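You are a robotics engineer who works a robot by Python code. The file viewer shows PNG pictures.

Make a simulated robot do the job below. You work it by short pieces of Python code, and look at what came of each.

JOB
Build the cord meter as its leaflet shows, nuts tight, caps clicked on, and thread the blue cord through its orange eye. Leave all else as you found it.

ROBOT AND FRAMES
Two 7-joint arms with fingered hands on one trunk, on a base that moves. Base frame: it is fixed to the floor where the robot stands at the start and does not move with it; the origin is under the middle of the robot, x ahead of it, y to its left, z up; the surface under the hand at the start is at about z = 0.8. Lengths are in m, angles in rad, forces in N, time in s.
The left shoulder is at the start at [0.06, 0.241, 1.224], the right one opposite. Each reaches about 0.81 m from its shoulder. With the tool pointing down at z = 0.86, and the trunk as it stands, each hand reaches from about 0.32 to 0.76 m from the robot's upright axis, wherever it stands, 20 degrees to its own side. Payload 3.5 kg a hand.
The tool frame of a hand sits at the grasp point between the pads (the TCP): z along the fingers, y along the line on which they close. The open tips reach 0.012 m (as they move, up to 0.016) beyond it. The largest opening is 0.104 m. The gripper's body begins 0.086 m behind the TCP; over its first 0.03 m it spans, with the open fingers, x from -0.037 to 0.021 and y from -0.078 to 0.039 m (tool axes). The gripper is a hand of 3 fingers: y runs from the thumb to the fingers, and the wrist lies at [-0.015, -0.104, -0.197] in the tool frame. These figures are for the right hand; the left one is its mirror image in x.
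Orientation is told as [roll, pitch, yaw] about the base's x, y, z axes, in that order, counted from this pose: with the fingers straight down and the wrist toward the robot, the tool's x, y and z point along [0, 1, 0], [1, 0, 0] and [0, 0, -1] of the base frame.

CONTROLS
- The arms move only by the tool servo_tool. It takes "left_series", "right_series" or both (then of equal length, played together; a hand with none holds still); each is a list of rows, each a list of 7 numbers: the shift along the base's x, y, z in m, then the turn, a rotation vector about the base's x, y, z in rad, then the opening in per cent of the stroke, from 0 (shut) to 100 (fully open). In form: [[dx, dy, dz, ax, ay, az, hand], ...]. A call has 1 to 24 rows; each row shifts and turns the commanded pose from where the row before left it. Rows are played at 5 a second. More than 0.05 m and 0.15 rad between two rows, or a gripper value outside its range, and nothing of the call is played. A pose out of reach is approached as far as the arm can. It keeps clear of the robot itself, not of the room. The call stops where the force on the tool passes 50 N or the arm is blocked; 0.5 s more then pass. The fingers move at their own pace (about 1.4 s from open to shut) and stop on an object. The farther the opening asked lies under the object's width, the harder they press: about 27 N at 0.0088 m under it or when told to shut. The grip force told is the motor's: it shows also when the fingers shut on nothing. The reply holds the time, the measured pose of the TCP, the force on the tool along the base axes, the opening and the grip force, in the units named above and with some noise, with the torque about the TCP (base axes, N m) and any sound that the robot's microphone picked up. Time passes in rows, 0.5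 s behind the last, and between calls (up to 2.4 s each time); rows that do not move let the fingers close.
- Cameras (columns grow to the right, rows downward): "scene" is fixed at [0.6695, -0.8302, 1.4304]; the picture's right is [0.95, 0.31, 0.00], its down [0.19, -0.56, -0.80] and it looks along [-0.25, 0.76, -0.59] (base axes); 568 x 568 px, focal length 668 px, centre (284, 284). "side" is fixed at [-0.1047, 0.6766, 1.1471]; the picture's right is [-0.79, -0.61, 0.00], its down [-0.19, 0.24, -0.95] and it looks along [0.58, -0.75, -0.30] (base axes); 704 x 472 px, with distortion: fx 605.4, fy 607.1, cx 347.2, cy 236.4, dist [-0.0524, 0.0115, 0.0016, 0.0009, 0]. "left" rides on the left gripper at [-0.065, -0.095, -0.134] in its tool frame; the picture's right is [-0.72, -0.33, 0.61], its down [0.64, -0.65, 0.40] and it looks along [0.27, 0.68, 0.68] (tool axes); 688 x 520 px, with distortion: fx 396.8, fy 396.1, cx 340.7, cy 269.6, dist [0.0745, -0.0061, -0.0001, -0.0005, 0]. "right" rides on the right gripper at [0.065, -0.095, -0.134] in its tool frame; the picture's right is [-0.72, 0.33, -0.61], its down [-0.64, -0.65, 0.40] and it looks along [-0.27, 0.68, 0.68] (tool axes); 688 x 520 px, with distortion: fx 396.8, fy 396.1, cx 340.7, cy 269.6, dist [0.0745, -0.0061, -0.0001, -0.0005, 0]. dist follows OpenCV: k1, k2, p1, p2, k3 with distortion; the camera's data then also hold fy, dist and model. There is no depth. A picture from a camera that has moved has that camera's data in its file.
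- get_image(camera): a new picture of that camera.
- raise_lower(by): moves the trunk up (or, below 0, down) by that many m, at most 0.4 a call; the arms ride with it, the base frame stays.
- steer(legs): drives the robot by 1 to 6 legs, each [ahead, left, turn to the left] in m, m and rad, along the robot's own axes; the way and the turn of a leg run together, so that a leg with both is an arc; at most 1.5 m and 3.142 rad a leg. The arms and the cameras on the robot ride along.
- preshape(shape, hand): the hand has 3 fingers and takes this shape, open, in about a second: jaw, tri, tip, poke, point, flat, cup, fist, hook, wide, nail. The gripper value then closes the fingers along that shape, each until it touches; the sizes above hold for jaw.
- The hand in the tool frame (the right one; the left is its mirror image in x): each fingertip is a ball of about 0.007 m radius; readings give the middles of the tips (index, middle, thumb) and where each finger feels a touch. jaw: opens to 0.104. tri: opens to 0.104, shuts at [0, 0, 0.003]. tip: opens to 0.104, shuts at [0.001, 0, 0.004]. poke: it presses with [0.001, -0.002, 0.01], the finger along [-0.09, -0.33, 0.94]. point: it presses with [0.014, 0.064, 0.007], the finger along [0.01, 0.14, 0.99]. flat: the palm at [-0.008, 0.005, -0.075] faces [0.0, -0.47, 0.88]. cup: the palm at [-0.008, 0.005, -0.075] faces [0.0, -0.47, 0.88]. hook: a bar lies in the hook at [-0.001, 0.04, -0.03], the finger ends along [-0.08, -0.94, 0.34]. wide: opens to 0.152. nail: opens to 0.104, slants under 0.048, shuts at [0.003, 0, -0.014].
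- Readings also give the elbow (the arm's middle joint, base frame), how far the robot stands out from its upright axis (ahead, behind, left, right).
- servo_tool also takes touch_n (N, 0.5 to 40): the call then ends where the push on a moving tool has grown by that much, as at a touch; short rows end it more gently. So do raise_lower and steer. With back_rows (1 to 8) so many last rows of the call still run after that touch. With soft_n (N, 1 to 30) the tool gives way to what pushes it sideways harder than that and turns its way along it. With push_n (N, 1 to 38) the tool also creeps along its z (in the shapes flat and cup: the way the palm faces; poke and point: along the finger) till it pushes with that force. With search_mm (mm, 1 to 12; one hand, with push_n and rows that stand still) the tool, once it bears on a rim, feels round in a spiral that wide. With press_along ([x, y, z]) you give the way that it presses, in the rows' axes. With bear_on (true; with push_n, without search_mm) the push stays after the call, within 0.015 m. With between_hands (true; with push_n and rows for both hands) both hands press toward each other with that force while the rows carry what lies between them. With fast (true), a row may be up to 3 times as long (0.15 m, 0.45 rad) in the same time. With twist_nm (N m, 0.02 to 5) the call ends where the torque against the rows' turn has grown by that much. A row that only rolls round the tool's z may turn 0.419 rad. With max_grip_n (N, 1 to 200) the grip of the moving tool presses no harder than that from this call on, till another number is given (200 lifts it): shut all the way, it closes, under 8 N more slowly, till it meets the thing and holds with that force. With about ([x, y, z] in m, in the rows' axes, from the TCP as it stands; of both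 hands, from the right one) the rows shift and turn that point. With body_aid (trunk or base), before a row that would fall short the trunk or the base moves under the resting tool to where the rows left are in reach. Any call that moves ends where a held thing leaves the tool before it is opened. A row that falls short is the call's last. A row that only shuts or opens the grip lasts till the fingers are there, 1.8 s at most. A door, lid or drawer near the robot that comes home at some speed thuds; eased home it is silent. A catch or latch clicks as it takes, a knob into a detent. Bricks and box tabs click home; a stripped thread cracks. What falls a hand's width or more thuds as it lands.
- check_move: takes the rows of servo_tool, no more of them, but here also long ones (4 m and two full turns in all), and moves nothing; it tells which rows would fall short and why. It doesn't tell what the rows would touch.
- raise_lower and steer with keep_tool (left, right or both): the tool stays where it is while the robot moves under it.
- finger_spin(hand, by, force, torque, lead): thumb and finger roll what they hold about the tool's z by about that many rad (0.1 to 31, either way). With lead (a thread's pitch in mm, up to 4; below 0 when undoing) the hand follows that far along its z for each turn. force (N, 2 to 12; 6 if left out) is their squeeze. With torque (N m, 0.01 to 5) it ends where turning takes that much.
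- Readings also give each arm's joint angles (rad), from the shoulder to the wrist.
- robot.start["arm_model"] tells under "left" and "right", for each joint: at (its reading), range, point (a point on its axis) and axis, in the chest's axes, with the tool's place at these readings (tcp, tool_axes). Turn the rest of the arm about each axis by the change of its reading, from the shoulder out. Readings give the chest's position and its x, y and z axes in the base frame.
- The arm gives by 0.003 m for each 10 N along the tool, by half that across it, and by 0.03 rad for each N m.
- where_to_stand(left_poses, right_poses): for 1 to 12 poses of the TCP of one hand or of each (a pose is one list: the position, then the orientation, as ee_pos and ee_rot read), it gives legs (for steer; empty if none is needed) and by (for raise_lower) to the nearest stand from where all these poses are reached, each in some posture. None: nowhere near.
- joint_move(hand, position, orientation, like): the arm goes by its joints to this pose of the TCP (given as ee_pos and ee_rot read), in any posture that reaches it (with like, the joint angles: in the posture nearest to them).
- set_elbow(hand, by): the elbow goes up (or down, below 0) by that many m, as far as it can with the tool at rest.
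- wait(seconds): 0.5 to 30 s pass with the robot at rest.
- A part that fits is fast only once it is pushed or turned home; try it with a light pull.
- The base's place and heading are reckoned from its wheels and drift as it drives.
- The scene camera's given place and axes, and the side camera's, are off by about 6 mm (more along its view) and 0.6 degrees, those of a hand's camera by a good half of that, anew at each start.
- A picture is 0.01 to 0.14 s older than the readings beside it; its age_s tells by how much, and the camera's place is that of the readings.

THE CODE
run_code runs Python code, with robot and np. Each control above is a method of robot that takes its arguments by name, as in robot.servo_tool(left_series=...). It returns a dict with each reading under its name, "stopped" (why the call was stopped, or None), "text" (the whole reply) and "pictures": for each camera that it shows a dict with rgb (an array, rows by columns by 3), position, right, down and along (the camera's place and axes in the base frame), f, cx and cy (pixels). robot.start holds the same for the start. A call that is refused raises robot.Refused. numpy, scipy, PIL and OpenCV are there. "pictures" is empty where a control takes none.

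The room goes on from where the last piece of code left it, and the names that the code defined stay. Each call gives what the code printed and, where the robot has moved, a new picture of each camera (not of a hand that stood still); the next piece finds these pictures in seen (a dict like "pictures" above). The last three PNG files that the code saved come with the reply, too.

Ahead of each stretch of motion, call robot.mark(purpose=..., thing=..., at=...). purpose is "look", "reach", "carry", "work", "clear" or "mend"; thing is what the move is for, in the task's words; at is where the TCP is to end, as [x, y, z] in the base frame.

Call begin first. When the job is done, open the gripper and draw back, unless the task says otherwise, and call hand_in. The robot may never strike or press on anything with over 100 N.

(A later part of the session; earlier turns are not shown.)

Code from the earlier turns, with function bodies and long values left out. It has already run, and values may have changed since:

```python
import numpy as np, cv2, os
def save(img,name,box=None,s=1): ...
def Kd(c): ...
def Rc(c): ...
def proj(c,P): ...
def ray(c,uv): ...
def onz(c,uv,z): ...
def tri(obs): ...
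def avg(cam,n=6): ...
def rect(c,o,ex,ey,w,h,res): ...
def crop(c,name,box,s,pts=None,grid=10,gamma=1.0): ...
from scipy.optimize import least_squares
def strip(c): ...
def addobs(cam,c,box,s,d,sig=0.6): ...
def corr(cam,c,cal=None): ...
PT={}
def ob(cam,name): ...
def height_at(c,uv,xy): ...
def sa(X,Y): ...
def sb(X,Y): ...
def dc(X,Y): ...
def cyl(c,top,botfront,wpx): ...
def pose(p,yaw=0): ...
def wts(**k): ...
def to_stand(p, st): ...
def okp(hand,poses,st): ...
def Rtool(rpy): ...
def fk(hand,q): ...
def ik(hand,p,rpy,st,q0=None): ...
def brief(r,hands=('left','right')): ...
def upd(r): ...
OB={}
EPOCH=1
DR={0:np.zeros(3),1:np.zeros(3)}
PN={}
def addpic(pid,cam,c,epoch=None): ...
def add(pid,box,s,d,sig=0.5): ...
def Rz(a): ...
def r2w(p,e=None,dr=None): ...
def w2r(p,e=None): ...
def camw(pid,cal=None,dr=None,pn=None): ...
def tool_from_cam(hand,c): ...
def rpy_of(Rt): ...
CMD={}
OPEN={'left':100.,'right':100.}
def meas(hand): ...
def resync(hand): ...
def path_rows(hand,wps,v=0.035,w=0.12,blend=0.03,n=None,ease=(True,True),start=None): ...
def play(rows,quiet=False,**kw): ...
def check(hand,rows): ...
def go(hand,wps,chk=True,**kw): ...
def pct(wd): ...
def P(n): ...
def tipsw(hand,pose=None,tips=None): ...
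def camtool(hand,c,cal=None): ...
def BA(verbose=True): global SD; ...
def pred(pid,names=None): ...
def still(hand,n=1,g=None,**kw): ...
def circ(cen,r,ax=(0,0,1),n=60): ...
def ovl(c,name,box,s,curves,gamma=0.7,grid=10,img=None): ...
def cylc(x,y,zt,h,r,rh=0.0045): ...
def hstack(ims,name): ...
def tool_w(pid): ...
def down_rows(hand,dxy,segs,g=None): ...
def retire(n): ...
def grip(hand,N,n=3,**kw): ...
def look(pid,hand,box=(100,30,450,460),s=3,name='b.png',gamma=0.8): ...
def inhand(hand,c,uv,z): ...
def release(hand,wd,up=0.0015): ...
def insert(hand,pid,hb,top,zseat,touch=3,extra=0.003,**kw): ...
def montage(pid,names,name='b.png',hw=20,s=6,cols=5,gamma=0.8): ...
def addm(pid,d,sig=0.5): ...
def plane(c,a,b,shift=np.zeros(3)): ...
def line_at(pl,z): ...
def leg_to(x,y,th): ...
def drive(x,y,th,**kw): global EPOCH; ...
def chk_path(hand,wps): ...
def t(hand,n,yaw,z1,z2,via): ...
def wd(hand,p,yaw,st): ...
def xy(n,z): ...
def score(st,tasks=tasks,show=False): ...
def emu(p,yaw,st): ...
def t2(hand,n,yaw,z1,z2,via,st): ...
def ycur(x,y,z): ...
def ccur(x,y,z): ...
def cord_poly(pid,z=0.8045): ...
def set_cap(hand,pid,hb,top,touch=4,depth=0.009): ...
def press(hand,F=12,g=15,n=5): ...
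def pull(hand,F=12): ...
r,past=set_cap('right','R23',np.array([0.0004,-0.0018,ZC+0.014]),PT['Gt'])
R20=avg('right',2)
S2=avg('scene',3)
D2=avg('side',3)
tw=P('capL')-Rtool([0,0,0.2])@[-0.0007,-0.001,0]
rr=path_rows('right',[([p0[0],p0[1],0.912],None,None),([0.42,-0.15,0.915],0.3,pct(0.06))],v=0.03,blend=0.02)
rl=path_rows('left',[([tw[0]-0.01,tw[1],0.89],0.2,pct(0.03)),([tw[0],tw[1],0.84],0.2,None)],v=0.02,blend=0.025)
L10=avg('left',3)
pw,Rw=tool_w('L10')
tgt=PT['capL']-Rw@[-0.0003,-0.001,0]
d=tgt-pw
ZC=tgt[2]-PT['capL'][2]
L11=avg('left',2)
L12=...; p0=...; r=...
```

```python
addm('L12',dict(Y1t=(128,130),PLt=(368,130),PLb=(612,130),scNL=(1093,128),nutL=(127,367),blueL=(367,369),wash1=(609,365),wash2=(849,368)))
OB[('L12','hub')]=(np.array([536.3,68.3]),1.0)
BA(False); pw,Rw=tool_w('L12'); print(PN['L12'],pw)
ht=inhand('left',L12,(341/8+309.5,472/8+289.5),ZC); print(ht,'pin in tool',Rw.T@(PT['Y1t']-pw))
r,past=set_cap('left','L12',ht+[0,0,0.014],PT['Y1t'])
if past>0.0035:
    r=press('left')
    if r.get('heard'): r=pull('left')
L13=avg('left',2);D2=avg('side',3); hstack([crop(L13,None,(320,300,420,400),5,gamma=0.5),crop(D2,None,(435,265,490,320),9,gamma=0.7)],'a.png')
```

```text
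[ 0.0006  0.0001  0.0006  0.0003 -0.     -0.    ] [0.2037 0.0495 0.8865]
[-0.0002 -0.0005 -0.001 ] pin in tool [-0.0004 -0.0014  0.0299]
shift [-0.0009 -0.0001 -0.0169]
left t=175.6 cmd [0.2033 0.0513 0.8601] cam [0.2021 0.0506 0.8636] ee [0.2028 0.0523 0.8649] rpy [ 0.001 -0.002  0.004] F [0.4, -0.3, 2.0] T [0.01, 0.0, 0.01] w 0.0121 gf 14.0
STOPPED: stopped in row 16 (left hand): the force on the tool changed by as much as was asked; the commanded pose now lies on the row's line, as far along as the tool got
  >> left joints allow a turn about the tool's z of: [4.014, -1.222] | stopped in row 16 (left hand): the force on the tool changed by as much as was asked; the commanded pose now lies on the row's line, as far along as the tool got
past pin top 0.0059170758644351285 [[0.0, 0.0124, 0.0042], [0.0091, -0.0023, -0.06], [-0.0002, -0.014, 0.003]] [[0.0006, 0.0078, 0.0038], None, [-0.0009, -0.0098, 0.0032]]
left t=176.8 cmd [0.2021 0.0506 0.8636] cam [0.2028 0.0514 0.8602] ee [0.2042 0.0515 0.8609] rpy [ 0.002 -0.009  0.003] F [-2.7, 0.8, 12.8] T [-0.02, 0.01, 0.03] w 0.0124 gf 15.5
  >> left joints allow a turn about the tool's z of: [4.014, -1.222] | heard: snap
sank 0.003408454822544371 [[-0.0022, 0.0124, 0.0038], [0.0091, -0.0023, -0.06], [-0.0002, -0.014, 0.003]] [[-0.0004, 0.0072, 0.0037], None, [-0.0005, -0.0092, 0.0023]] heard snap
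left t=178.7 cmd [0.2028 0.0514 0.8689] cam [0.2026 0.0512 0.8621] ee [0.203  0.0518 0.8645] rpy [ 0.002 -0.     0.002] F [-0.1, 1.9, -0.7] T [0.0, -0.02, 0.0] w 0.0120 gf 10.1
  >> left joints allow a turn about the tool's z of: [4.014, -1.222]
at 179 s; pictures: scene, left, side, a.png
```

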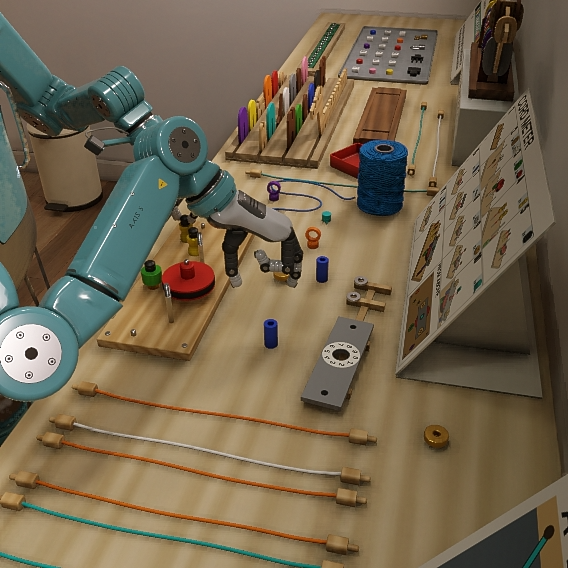

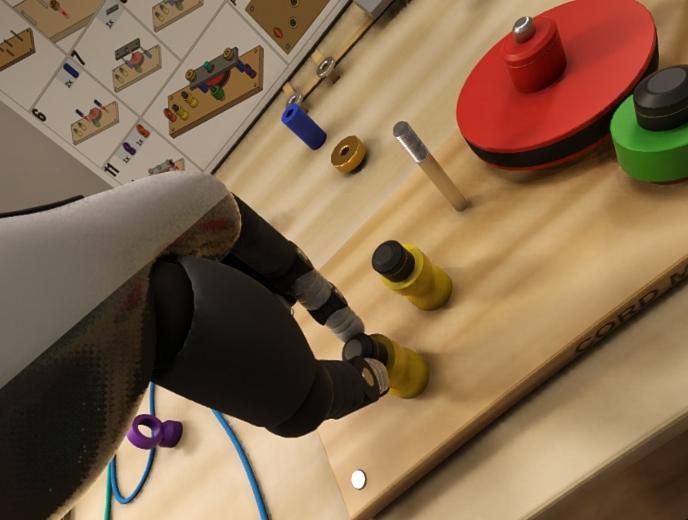

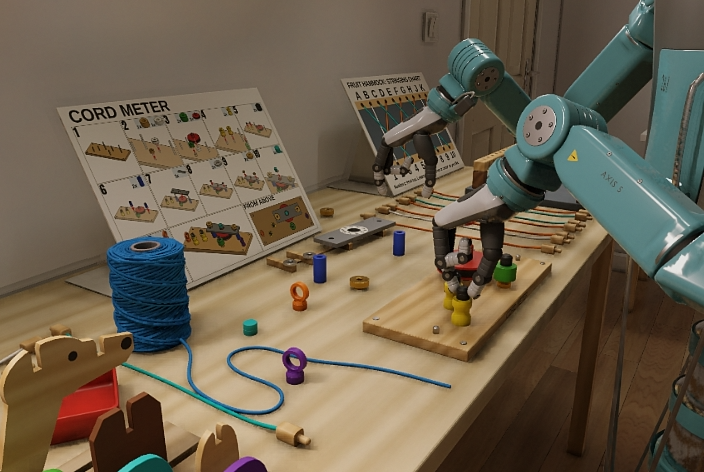

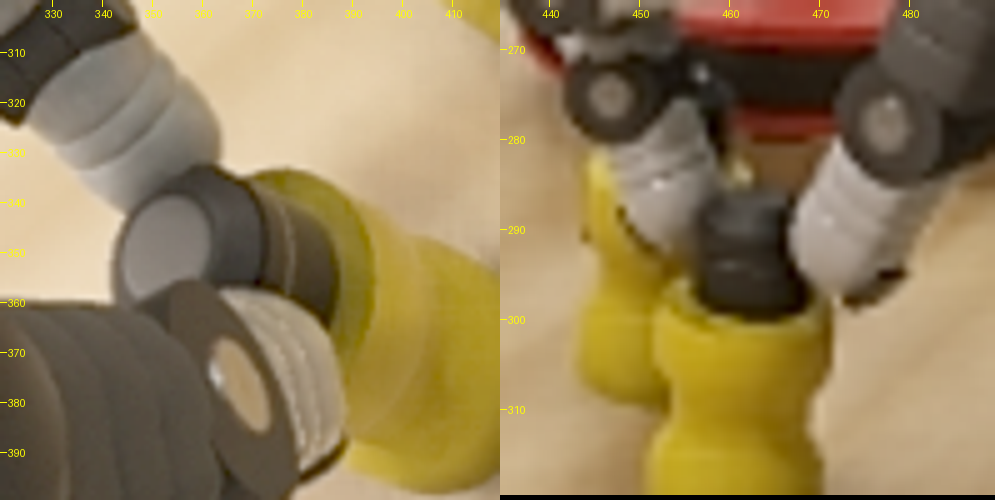

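```python
r=play({'left':[[0,0,0.0012,0,0,0,0]]+[[0,0,0,0,0,0,0]]*3})
if r['left_force'][2]<-1.5:
    p0=meas('left')[0]
    robot.mark(purpose='clear',thing='black cap',at=[0.30,0.20,0.97])
    release('left',0.028); resync('left'); p0=CMD['left'][0]
    b=P('blueR'); tw=b-Rtool([0,0,0.15])@[-0.0055,-0.001,0]
    robot.mark(purpose='reach',thing='blue sleeve',at=[tw[0],tw[1],0.835])
    r=upd(robot.preshape(shape='jaw',hand='right')); OPEN['right']=100.
    rl=path_rows('left',[([p0[0],p0[1],0.90],None,None),([0.30,0.20,0.97],0.2,pct(0.03))],v=0.03,blend=0.02)
    rr=path_rows('right',[([tw[0],tw[1],0.868],0.15,pct(0.034))],v=0.008)
    print(check('right',rr),check('left',rl))
    r=play({'right':rr,'left':rl}); print(r['right_fingertips'])
    R24=avg('right',3); addpic('R24','right',R24)
    montage('R24',['blueR','blueL','nutL','wash1','wash2','phL','pFL','pNL','lBL','lBR'],hw=24,s=5,gamma=0.7)
```

```text
left t=179.6 cmd [0.2028 0.0514 0.8701] cam [0.2031 0.0517 0.8631] ee [0.2036 0.0516 0.8645] rpy [ 0.002 -0.001  0.003] F [0.0, 1.3, -4.3] T [0.02, 0.0, -0.01] w 0.0119 gf 10.2
  >> left joints allow a turn about the tool's z of: [4.014, -1.222]
  >> left joints allow a turn about the tool's z of: [4.014, -1.222]
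released 0.0275 None
every row is in reach every row is in reach
right t=185.7 cmd [ 0.4272 -0.1444  0.868 ] cam [ 0.4292 -0.1449  0.8683] ee [ 0.4282 -0.1442  0.867 ] rpy [0.005 0.003 0.15 ] F [0.8, -0.2, -0.2] T [0.02, 0.01, -0.02] w 0.0337 gf 0.0
left t=185.7 cmd [0.3  0.2  0.97] cam [0.3003 0.1984 0.9717] ee [0.3006 0.1984 0.972 ] rpy [-0.006  0.001  0.194] F [-0.5, -0.1, -0.1] T [-0.01, 0.01, -0.02] w 0.0279 gf 0.2
  >> left joints allow a turn about the tool's z of: [2.269, -0.873] | right joints allow a turn about the tool's z of: [0.873, -4.014]
[[0.0052, 0.024, 0.0041], [-0.0104, 0.0239, 0.0036], [-0.0004, -0.0244, 0.0031]]
at 186 s; pictures: scene, right, left, side, b.png
```

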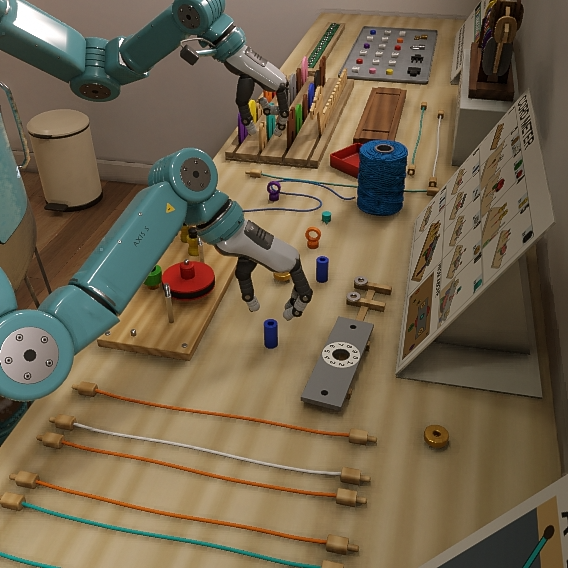

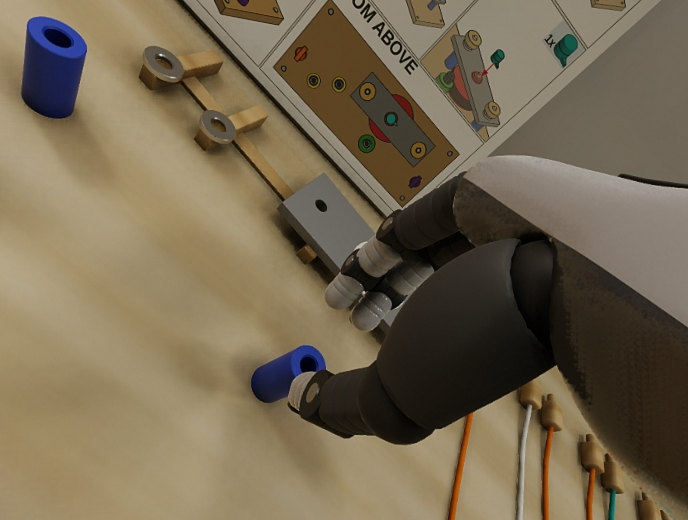

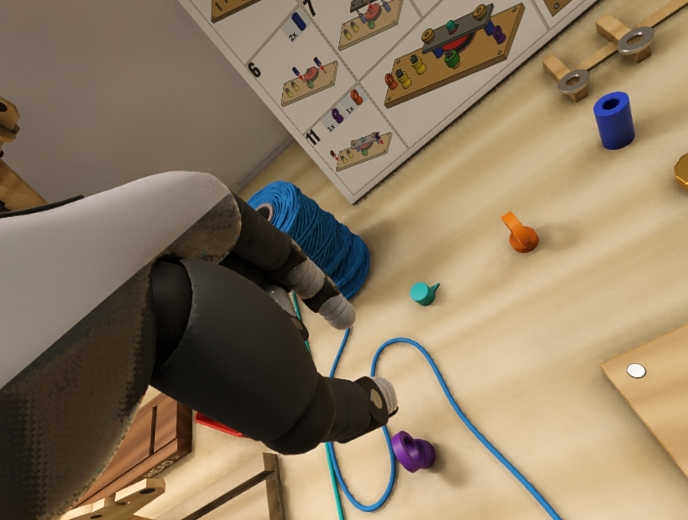

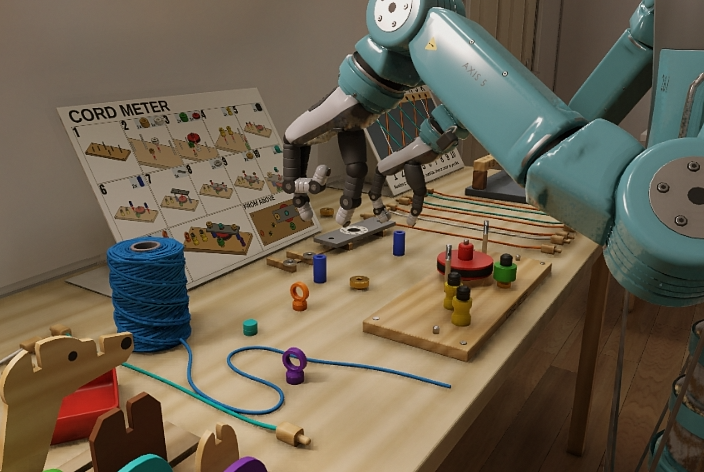

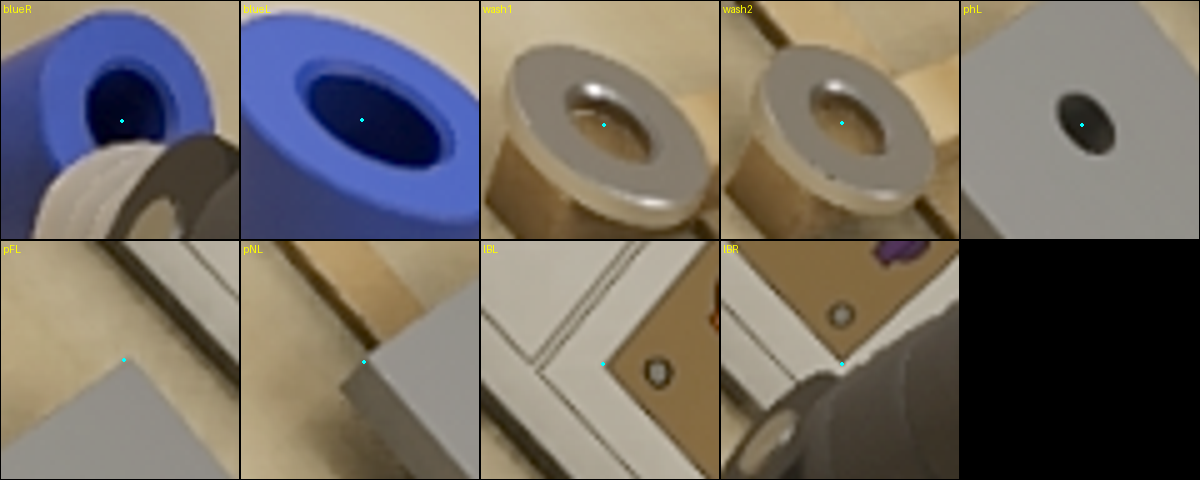

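```python
addm('R24',dict(blueR=(128,110),blueL=(374,113),wash1=(612,123),wash2=(847,118),phL=(1086,124),pFL=(129,357),pNL=(369,355),lBL=(607,367),lBR=(845,362)))
BA(False); pw,Rw=tool_w('R24'); print(PN['R24'],pw,PT['blueR'],rpy_of(Rw))
tgt=PT['blueR']-Rw@[-0.0052,-0.001,0]; tgt[2]=PT['blueR'][2]-0.007; d=tgt-pw; print(d); ZS=tgt[2]-PT['blueR'][2]
p0=CMD['right'][0]
r=go('right',[(p0+[d[0],d[1],-0.01],None,None),(p0+d,None,None)],v=0.009,blend=0.004)
r=grip('right',9,5)
R25=avg('right',2); crop(R25,'c.png',(270,290,390,400),6,gamma=0.6)
if r['right_width']>0.007:
    retire('blueR')
    p0=CMD['right'][0]; tg=P('PRt')-Rtool([0,0,0.15])@[-0.006,-0.0015,0]
    robot.mark(purpose='carry',thing='blue sleeve to the right post',at=[tg[0],tg[1],0.851])
    r=go('right',[([p0[0],p0[1],0.89],None,None),([0.34,tg[1],0.936],None,None),([tg[0],tg[1],0.931],None,None)],v=0.028,blend=0.02)
    if r:
        print(r['right_fingertips'],r.get('right_touch'),r['right_elbow'],r['right_joint angles'])
        R26=avg('right',3); addpic('R26','right',R26)
        montage('R26',['PRb','PRt','scFR','SPt','nutL','blueL','wash1','wash2','phL','phC'])
        crop(R26,'a.png',(240,290,390,410),7,gamma=0.6)
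```

```text
[-0.001  -0.0002 -0.0002  0.0001 -0.0003  0.0005] [ 0.4278 -0.1467  0.8682] [ 0.4268 -0.1518  0.841 ] [0.0052 0.0023 0.1503]
[-0.0008  0.0002 -0.0342]
right t=187.1 cmd [ 0.4265 -0.1442  0.8338] cam [ 0.4262 -0.1451  0.8336] ee [ 0.4253 -0.144   0.8329] rpy [0.004 0.005 0.15 ] F [0.0, 0.4, 0.1] T [-0.03, -0.01, 0.02] w 0.0338 gf 0.0
  >> right joints allow a turn about the tool's z of: [1.222, -4.014]
right t=189.2 cmd [ 0.4265 -0.1442  0.8338] cam [ 0.4265 -0.1452  0.8339] ee [ 0.4256 -0.144   0.8332] rpy [0.004 0.004 0.15 ] F [0.9, -0.2, -0.1] T [0.01, 0.02, -0.02] w 0.0100 gf 6.2
  >> right joints allow a turn about the tool's z of: [1.222, -4.014]
[[0.005, 0.0046, 0.0025], [-0.0118, 0.0126, 0.0034], [0.0008, -0.0127, 0.0021]] [[0.0011, 0.0013, 0.0029], [-0.0108, 0.0075, 0.0037], [-0.0021, -0.008, 0.0031]]
right t=191.8 cmd [ 0.2773 -0.1576  0.931 ] cam [ 0.2776 -0.1569  0.9318] ee [ 0.2779 -0.1572  0.9305] rpy [0.006 0.011 0.15 ] F [0.4, 0.8, -0.2] T [0.02, -0.05, 0.02] w 0.0076 gf 4.0
  >> right joints allow a turn about the tool's z of: [0.0, -0.175]
[[0.0062, 0.0043, 0.0015], [-0.0116, 0.0125, 0.0045], [0.0, -0.0141, 0.0035]] [None, [-0.012, 0.0078, 0.0046], [-0.0042, -0.0084, 0.0031]] [0.0933, -0.3581, 0.9231] [0.126, -0.044, -0.632, 2.456, -0.604, -2.012, 0.578]
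at 192 s; pictures: scene, right, side, c.png, b.png, a.png
```

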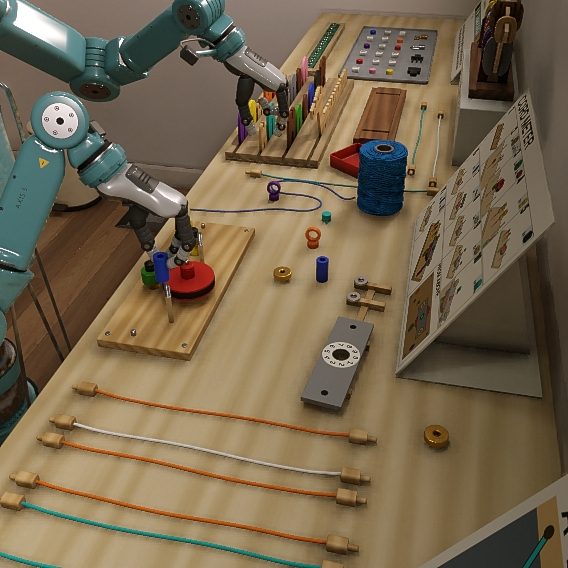

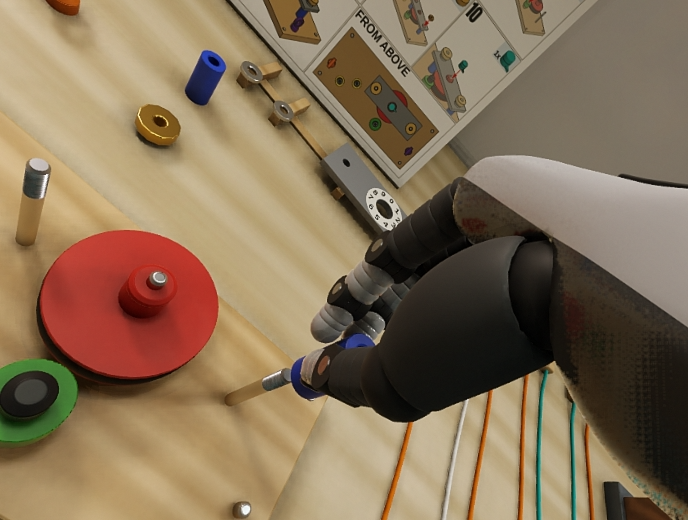

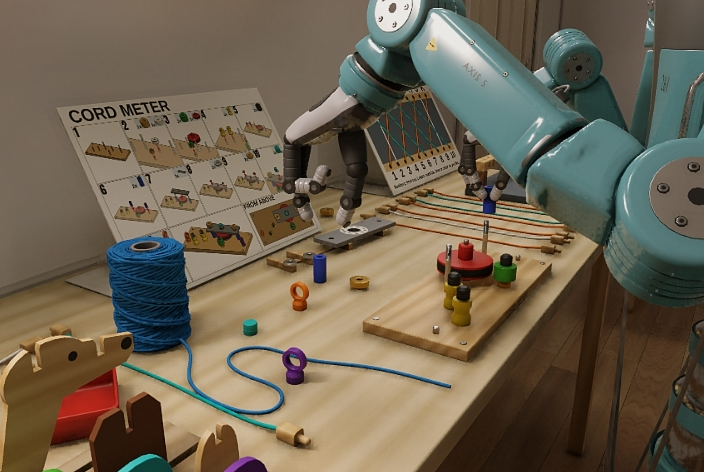

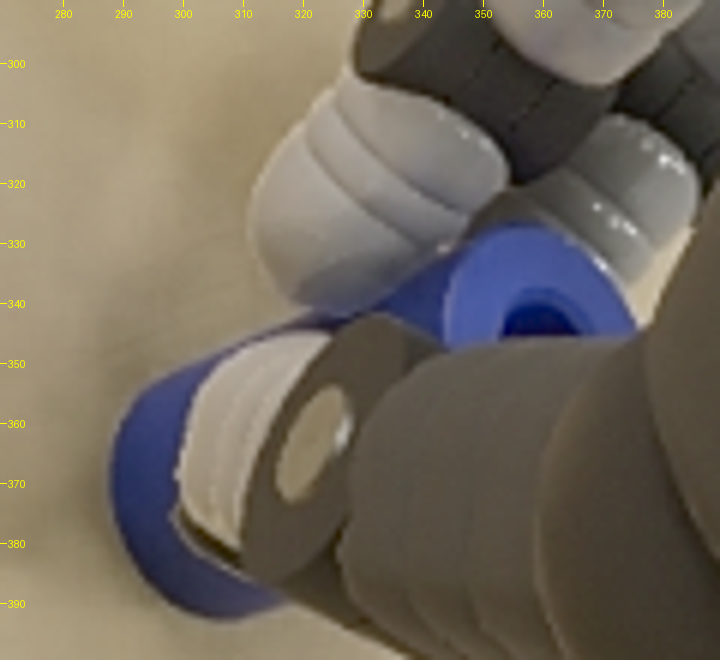

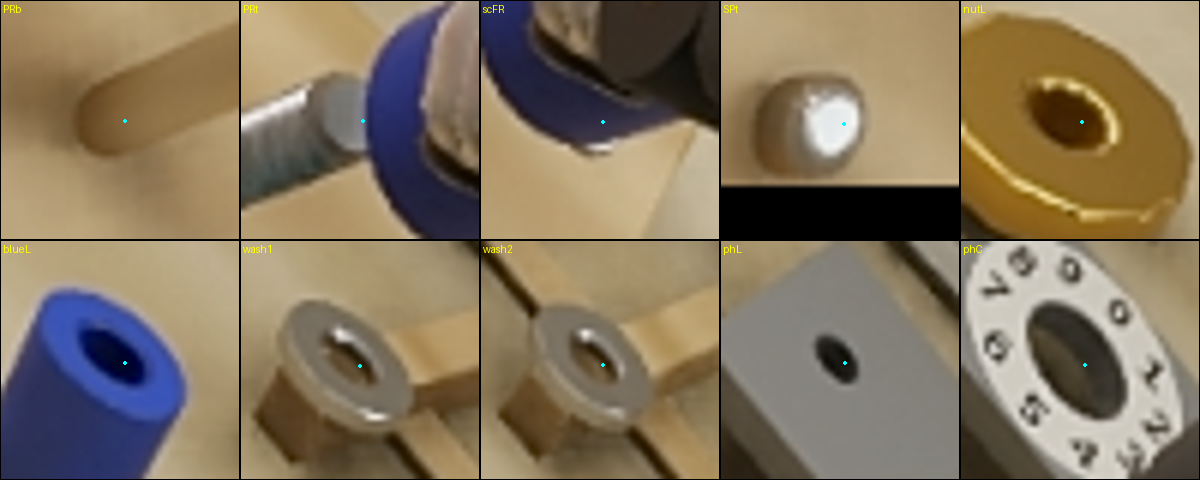

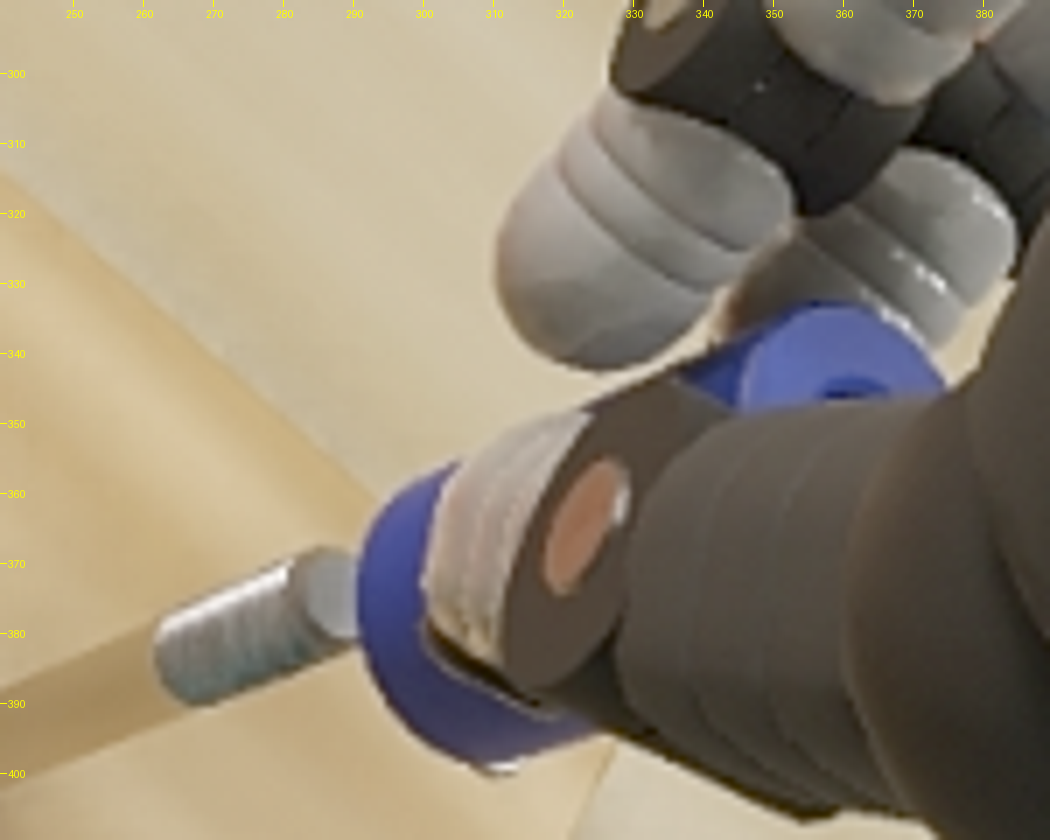

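```python
addm('R26',dict(PRb=(112,114),PRt=(347,112),SPt=(833,125),nutL=(1072,114),blueL=(112,354),wash1=(348,358),wash2=(595,357),phL=(837,359),phC=(1077,359)))
BA(False); pw,Rw=tool_w('R26'); print(PN['R26'],pw,rpy_of(Rw),'post in tool',Rw.T@(PT['PRt']-pw))
def fit_circle(c,pts,z,r,x0=(0,0)):
    q=onz(c,np.array(pts,float),z)[:,:2]
    s=least_squares(lambda v:np.linalg.norm(q-v,axis=1)-r,np.array(x0,float)); return np.r_[s.x,z],np.round(s.fun*1000,2)
def px(box,s,L): return [(X/s-.5+box[0],Y/s-.5+box[1]) for X,Y in L]
ct=camtool('right',R26)
top,e=fit_circle(ct,px((240,290),7,[(740,400),(752,350),(785,312),(825,302),(870,313),(915,347),(944,385)]),ZS,0.0095,(-0.009,-0.002)); print(top,e)
bot,e=fit_circle(ct,px((240,290),7,[(410,487),(372,530),(358,600),(370,665),(410,725),(460,757),(505,764)]),ZS+0.039,0.0095,(-0.009,-0.002)); print(bot,e)
c25=camtool('right',R25)
top0,e=fit_circle(c25,px((270,290),6,[(446,340),(446,300),(470,245),(520,223),(570,243),(615,290),(635,328)]),ZS,0.0095,(-0.007,-0.002)); print(top0,e)
bot0,e=fit_circle(c25,px((270,290),6,[(150,385),(118,425),(109,480),(125,545),(165,598),(220,619)]),ZS+0.039,0.0095,(-0.007,-0.002)); print(bot0,e)
ovl(ct,'a.png',(270,315,385,410),9,[circ(top,0.0095),circ(bot,0.0095)])
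```

```text
[ 0.0004 -0.0011 -0.     -0.0001 -0.0003 -0.0005] [ 0.2775 -0.16    0.9318] [0.0058 0.0108 0.1496] post in tool [-0.0056 -0.0014  0.0464]
[-0.0102 -0.003  -0.007 ] [-0.29  0.01  0.16  0.1   0.01 -0.11 -0.14]
[-0.0097 -0.004   0.032 ] [ 0.19  0.17 -0.04 -0.07 -0.13  0.03  0.35]
[-0.0086 -0.0012 -0.007 ] [-0.4  -0.17  0.14  0.28 -0.07 -0.25 -0.23]
[-0.007  -0.0026  0.032 ] [ 0.2   0.15 -0.09 -0.2   0.07  0.27]
at 192 s; pictures: a.png
```

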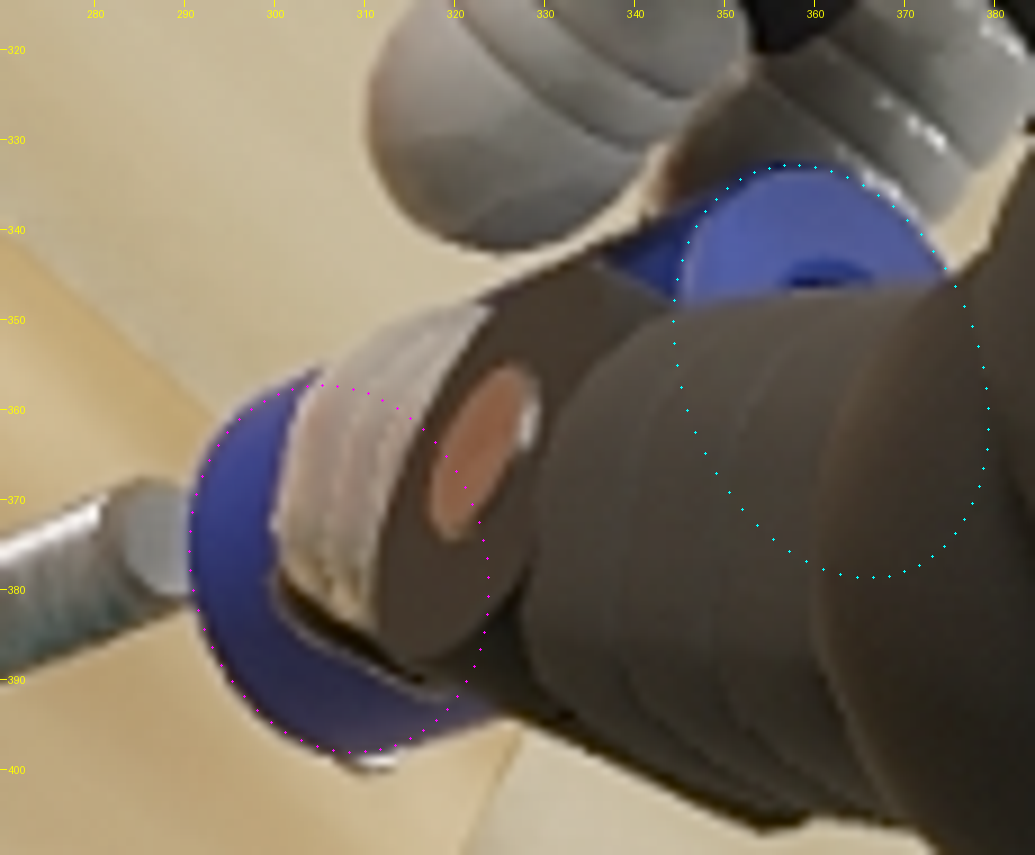

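```python
def insert(hand,pid,hb,top,zseat,touch=4,extra=0.003,**kw):
    pw,Rw=tool_w(pid); b=pw+Rw@hb; d=np.array(top)-b; gap=-d[2]; seat=b[2]-zseat; print('shift',d,'seat',seat)
    d=Rz(-DR[EPOCH][2])@d
    rest=seat-gap-0.006-0.003
    rows=down_rows(hand,d,[(gap-0.004,0.005),(0.010,0.002)]+([(rest,0.006)] if rest>0.001 else [])+[(0.003+extra+(rest if rest<=0.001 else 0),0.0012)]); print(len(rows))
    z0=CMD[hand][0][2]; r=play({hand:rows},touch_n=touch,**kw); print('went down',z0-CMD[hand][0][2],'of',seat,r[hand+'_fingertips'],r.get(hand+'_touch')); return r
r=insert('right','R26',np.array([-0.0102,-0.0033,ZS+0.040]),PT['PRt'],PT['PRb'][2],touch=3.5); print(r['right_elbow'])
R27=avg('right',2);S2=avg('scene',3);D2=avg('side',3); hstack([crop(R27,None,(270,300,390,410),4,gamma=0.6),crop(S2,None,(135,250,205,335),7,gamma=0.7),crop(D2,None,(455,195,525,275),6,gamma=0.7)],'a.png')
```

```text
shift [ 0.001   0.0049 -0.0134] seat 0.08112488249200756
22
right t=197.4 cmd [ 0.2784 -0.1527  0.8469] cam [ 0.2783 -0.1522  0.8486] ee [ 0.2785 -0.1532  0.8483] rpy [0.003 0.012 0.148] F [-1.0, 0.9, 2.3] T [0.0, -0.01, -0.03] w 0.0067 gf 7.2
STOPPED: stopped in row 22 (right hand): the force on the tool changed by as much as was asked; the commanded pose now lies on the row's line, as far along as the tool got
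  >> right joints allow a turn about the tool's z of: [0.175, -5.061] | stopped in row 22 (right hand): the force on the tool changed by as much as was asked; the commanded pose now lies on the row's line, as far along as the tool got
went down 0.08244745727130753 of 0.08112488249200756 [[0.0063, 0.0011, 0.0022], [-0.0122, 0.0121, 0.004], [0.0, -0.0118, 0.0024]] [None, [-0.0107, 0.0061, 0.0044], [-0.0034, -0.0072, 0.0034]]
[0.0757, -0.4121, 0.9223]
at 197 s; pictures: scene, right, side, a.png
```

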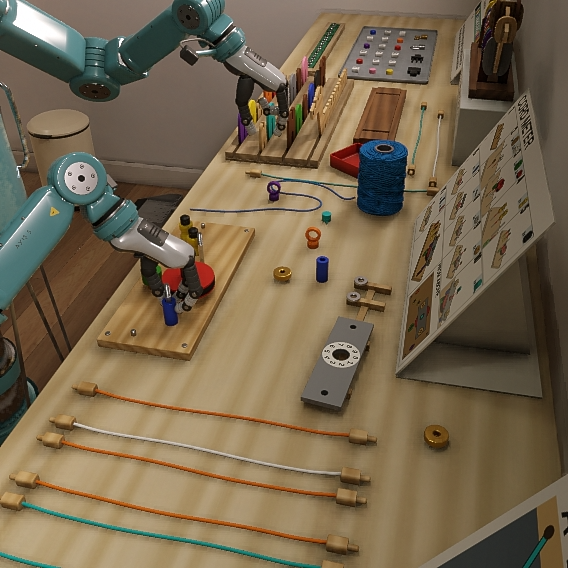

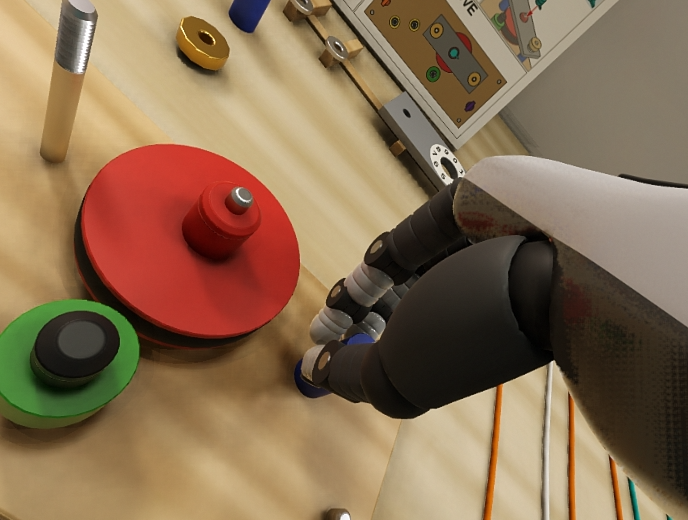

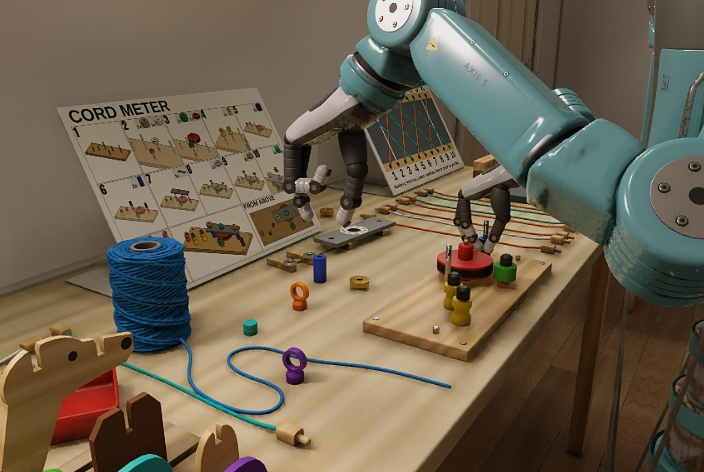

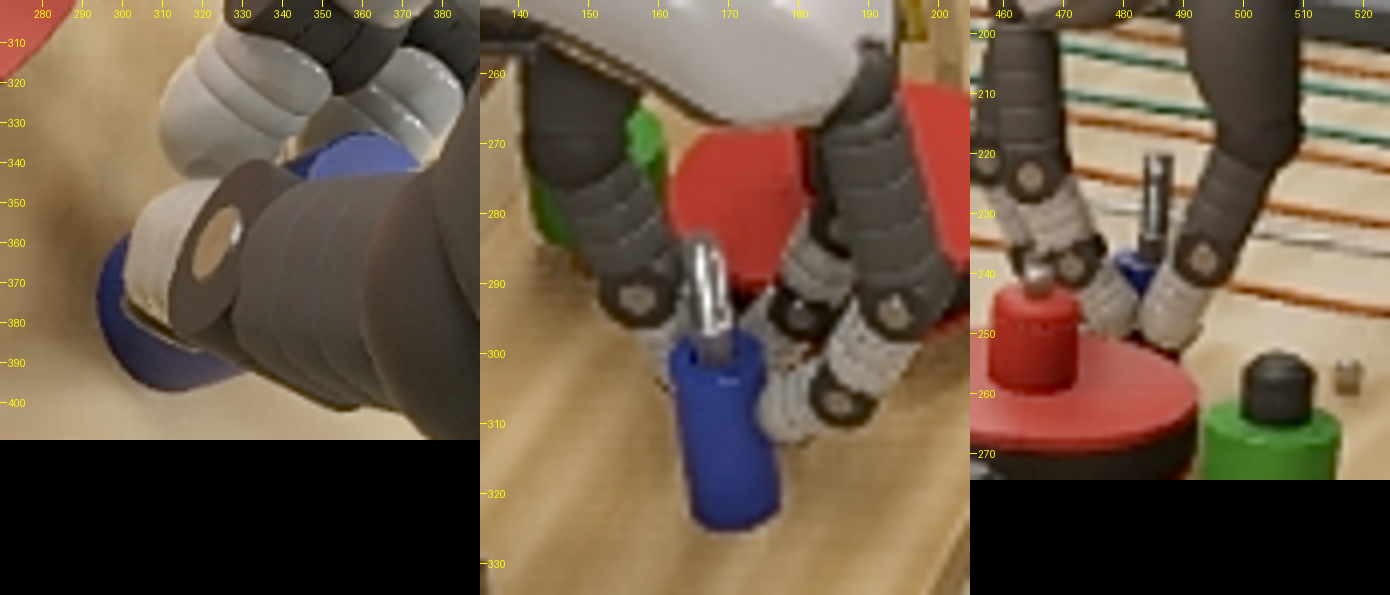

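```python
p0=CMD['right'][0]; tw=P('blueL')-Rtool([0,0,0.5])@[-0.0015,-0.001,0]
robot.mark(purpose='clear',thing='blue sleeve',at=[p0[0],p0[1],0.905])
release('right',0.031)
robot.mark(purpose='reach',thing='second blue sleeve',at=[tw[0],tw[1],0.835])
r=go('right',[([p0[0],p0[1]+0.002,0.912],None,None),([tw[0]-0.03,tw[1]-0.03,0.905],0.5,pct(0.034)),([tw[0],tw[1],0.868],0.5,None)],v=0.03,blend=0.012)
R28=avg('right',3); addpic('R28','right',R28)
montage('R28',['blueL','nutL','wash1','wash2','phL','pFL','teal','lBL','lTL','scFL'],hw=24,s=5,gamma=0.7)
```

```text
>> right joints allow a turn about the tool's z of: [0.175, -5.061]
released 0.0286 None
right t=203.0 cmd [0.4545 0.0287 0.868 ] cam [0.4547 0.0277 0.8688] ee [0.4552 0.0272 0.8663] rpy [ 0.003 -0.005  0.501] F [-0.7, -0.3, -0.5] T [0.0, -0.01, 0.0] w 0.0323 gf 0.0
  >> right joints allow a turn about the tool's z of: [1.047, -1.571]
at 203 s; pictures: scene, right, side, b.png
```

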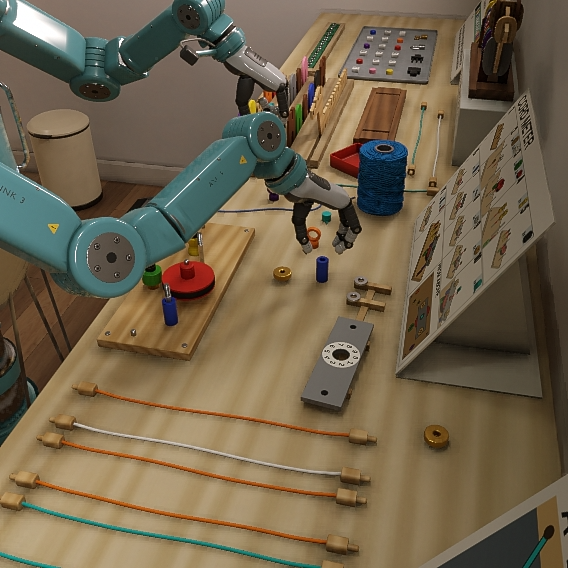

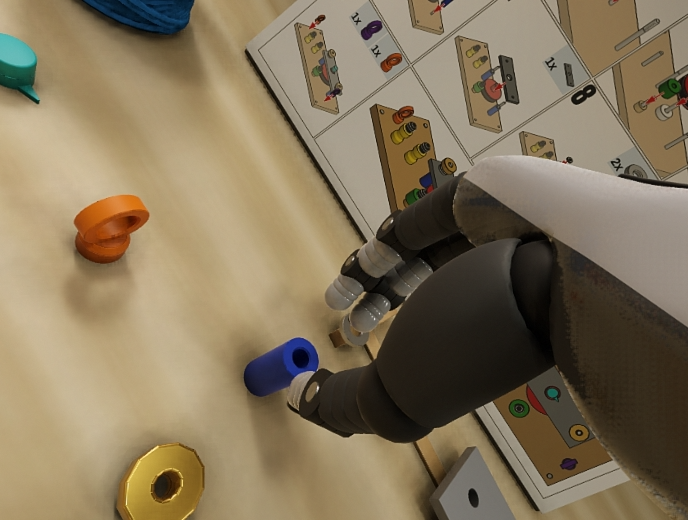

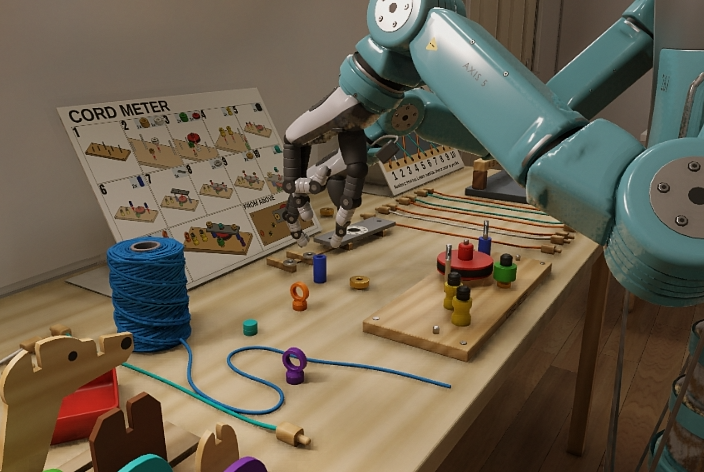

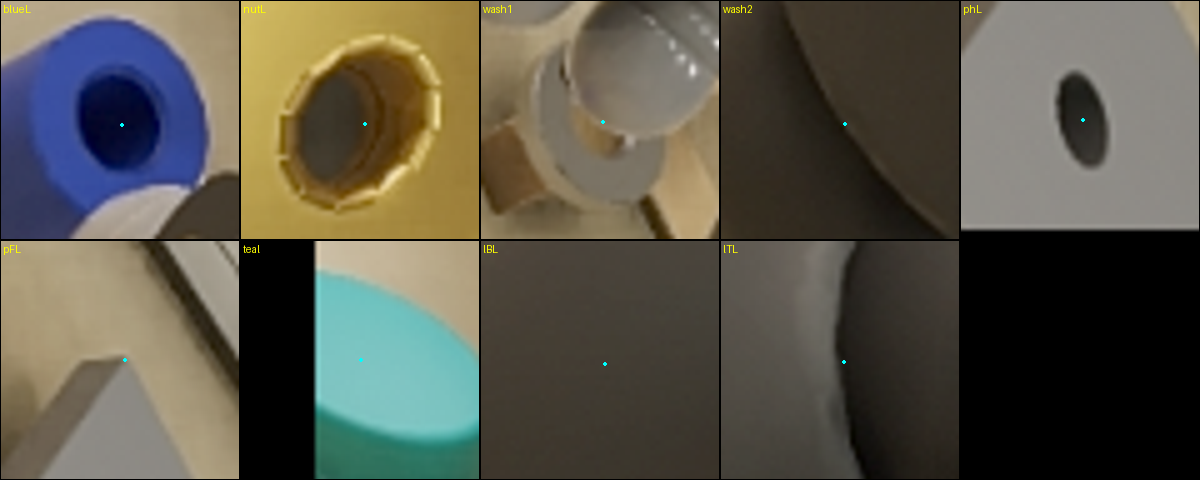

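```python
addm('R28',dict(blueL=(121,121),nutL=(360,122),phL=(1082,119),pFL=(127,355)))
BA(False); pw,Rw=tool_w('R28'); print(PN['R28'],pw,PT['blueL'],rpy_of(Rw))
tgt=PT['blueL']-Rw@[-0.0015,-0.001,0]; tgt[2]=PT['blueL'][2]-0.007; d=tgt-pw; print(d); ZS=tgt[2]-PT['blueL'][2]
p0=CMD['right'][0]
r=go('right',[(p0+[d[0],d[1],-0.01],None,None),(p0+d,None,None)],v=0.009,blend=0.004)
r=play({'right':[[0,0,0,0,0,0,pct(0.009)]]*5},max_grip_n=9); print(r['right_fingertips'],r.get('right_touch'))
R29=avg('right',2); crop(R29,'c.png',(270,290,390,400),6,gamma=0.6)
if r['right_grip_force']>3:
    retire('blueL')
    p0=CMD['right'][0]; tg=P('PLt')-Rtool([0,0,0.5])@[-0.004,-0.001,0]
    robot.mark(purpose='carry',thing='blue sleeve to the left post',at=[tg[0],tg[1],0.851])
    r=go('right',[([p0[0],p0[1],0.89],None,None),([0.33,tg[1]+0.015,0.936],None,None),([tg[0],tg[1],0.931],None,None)],v=0.028,blend=0.02)
    if r:
        print(r['right_fingertips'],r.get('right_touch'),r['right_elbow'],r['right_joint angles'])
        R30=avg('right',3); addpic('R30','right',R30)
        montage('R30',['PLb','PLt','scFL','SOt','scNL','nutL','teal','wash1','wash2','phL'])
        crop(R30,'a.png',(240,290,390,410),7,gamma=0.6)
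```

```text
[ 0.0003 -0.0003 -0.0004 -0.      0.0001 -0.0002] [0.4546 0.0253 0.8684] [0.4539 0.0249 0.841 ] [ 0.0026 -0.0047  0.5003]
[-0.0005  0.0014 -0.0343]
right t=204.7 cmd [0.454  0.03   0.8337] cam [0.4542 0.0289 0.8347] ee [0.4543 0.0296 0.8322] rpy [ 0.002 -0.005  0.5  ] F [-0.3, 0.1, -0.2] T [0.01, 0.01, 0.02] w 0.0323 gf 0.0
  >> right joints allow a turn about the tool's z of: [1.047, -1.396]
right t=206.6 cmd [0.454  0.03   0.8337] cam [0.454  0.0291 0.8346] ee [0.4542 0.0297 0.8321] rpy [ 0.003 -0.005  0.5  ] F [-0.6, -1.0, 0.8] T [0.0, 0.01, 0.0] w 0.0149 gf 6.0
  >> right joints allow a turn about the tool's z of: [1.047, -1.396]
[[0.0061, 0.0126, 0.0025], [-0.0111, 0.0127, 0.0039], [0.0009, -0.0138, 0.0017]] [[0.0028, 0.009, 0.003], [-0.0083, 0.0091, 0.0041], [0.0001, -0.0083, 0.002]]
right t=209.4 cmd [ 0.2643 -0.0201  0.931 ] cam [ 0.264  -0.0212  0.9303] ee [ 0.2638 -0.0211  0.9286] rpy [ 0.005 -0.004  0.5  ] F [0.1, 0.5, -0.2] T [-0.03, -0.02, 0.01] w 0.0145 gf 5.7
  >> right joints allow a turn about the tool's z of: [0.0, -4.014]
[[0.0058, 0.012, 0.0027], [-0.0111, 0.0127, 0.0039], [0.0001, -0.0137, 0.0034]] [[0.0031, 0.0075, 0.0025], [-0.0076, 0.0095, 0.0027], [-0.0014, -0.0081, 0.0031]] [0.221, -0.3144, 0.9694] [0.621, 0.047, -0.991, 2.086, -0.098, -1.963, 0.949]
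at 209 s; pictures: scene, right, side, c.png, b.png, a.png
```

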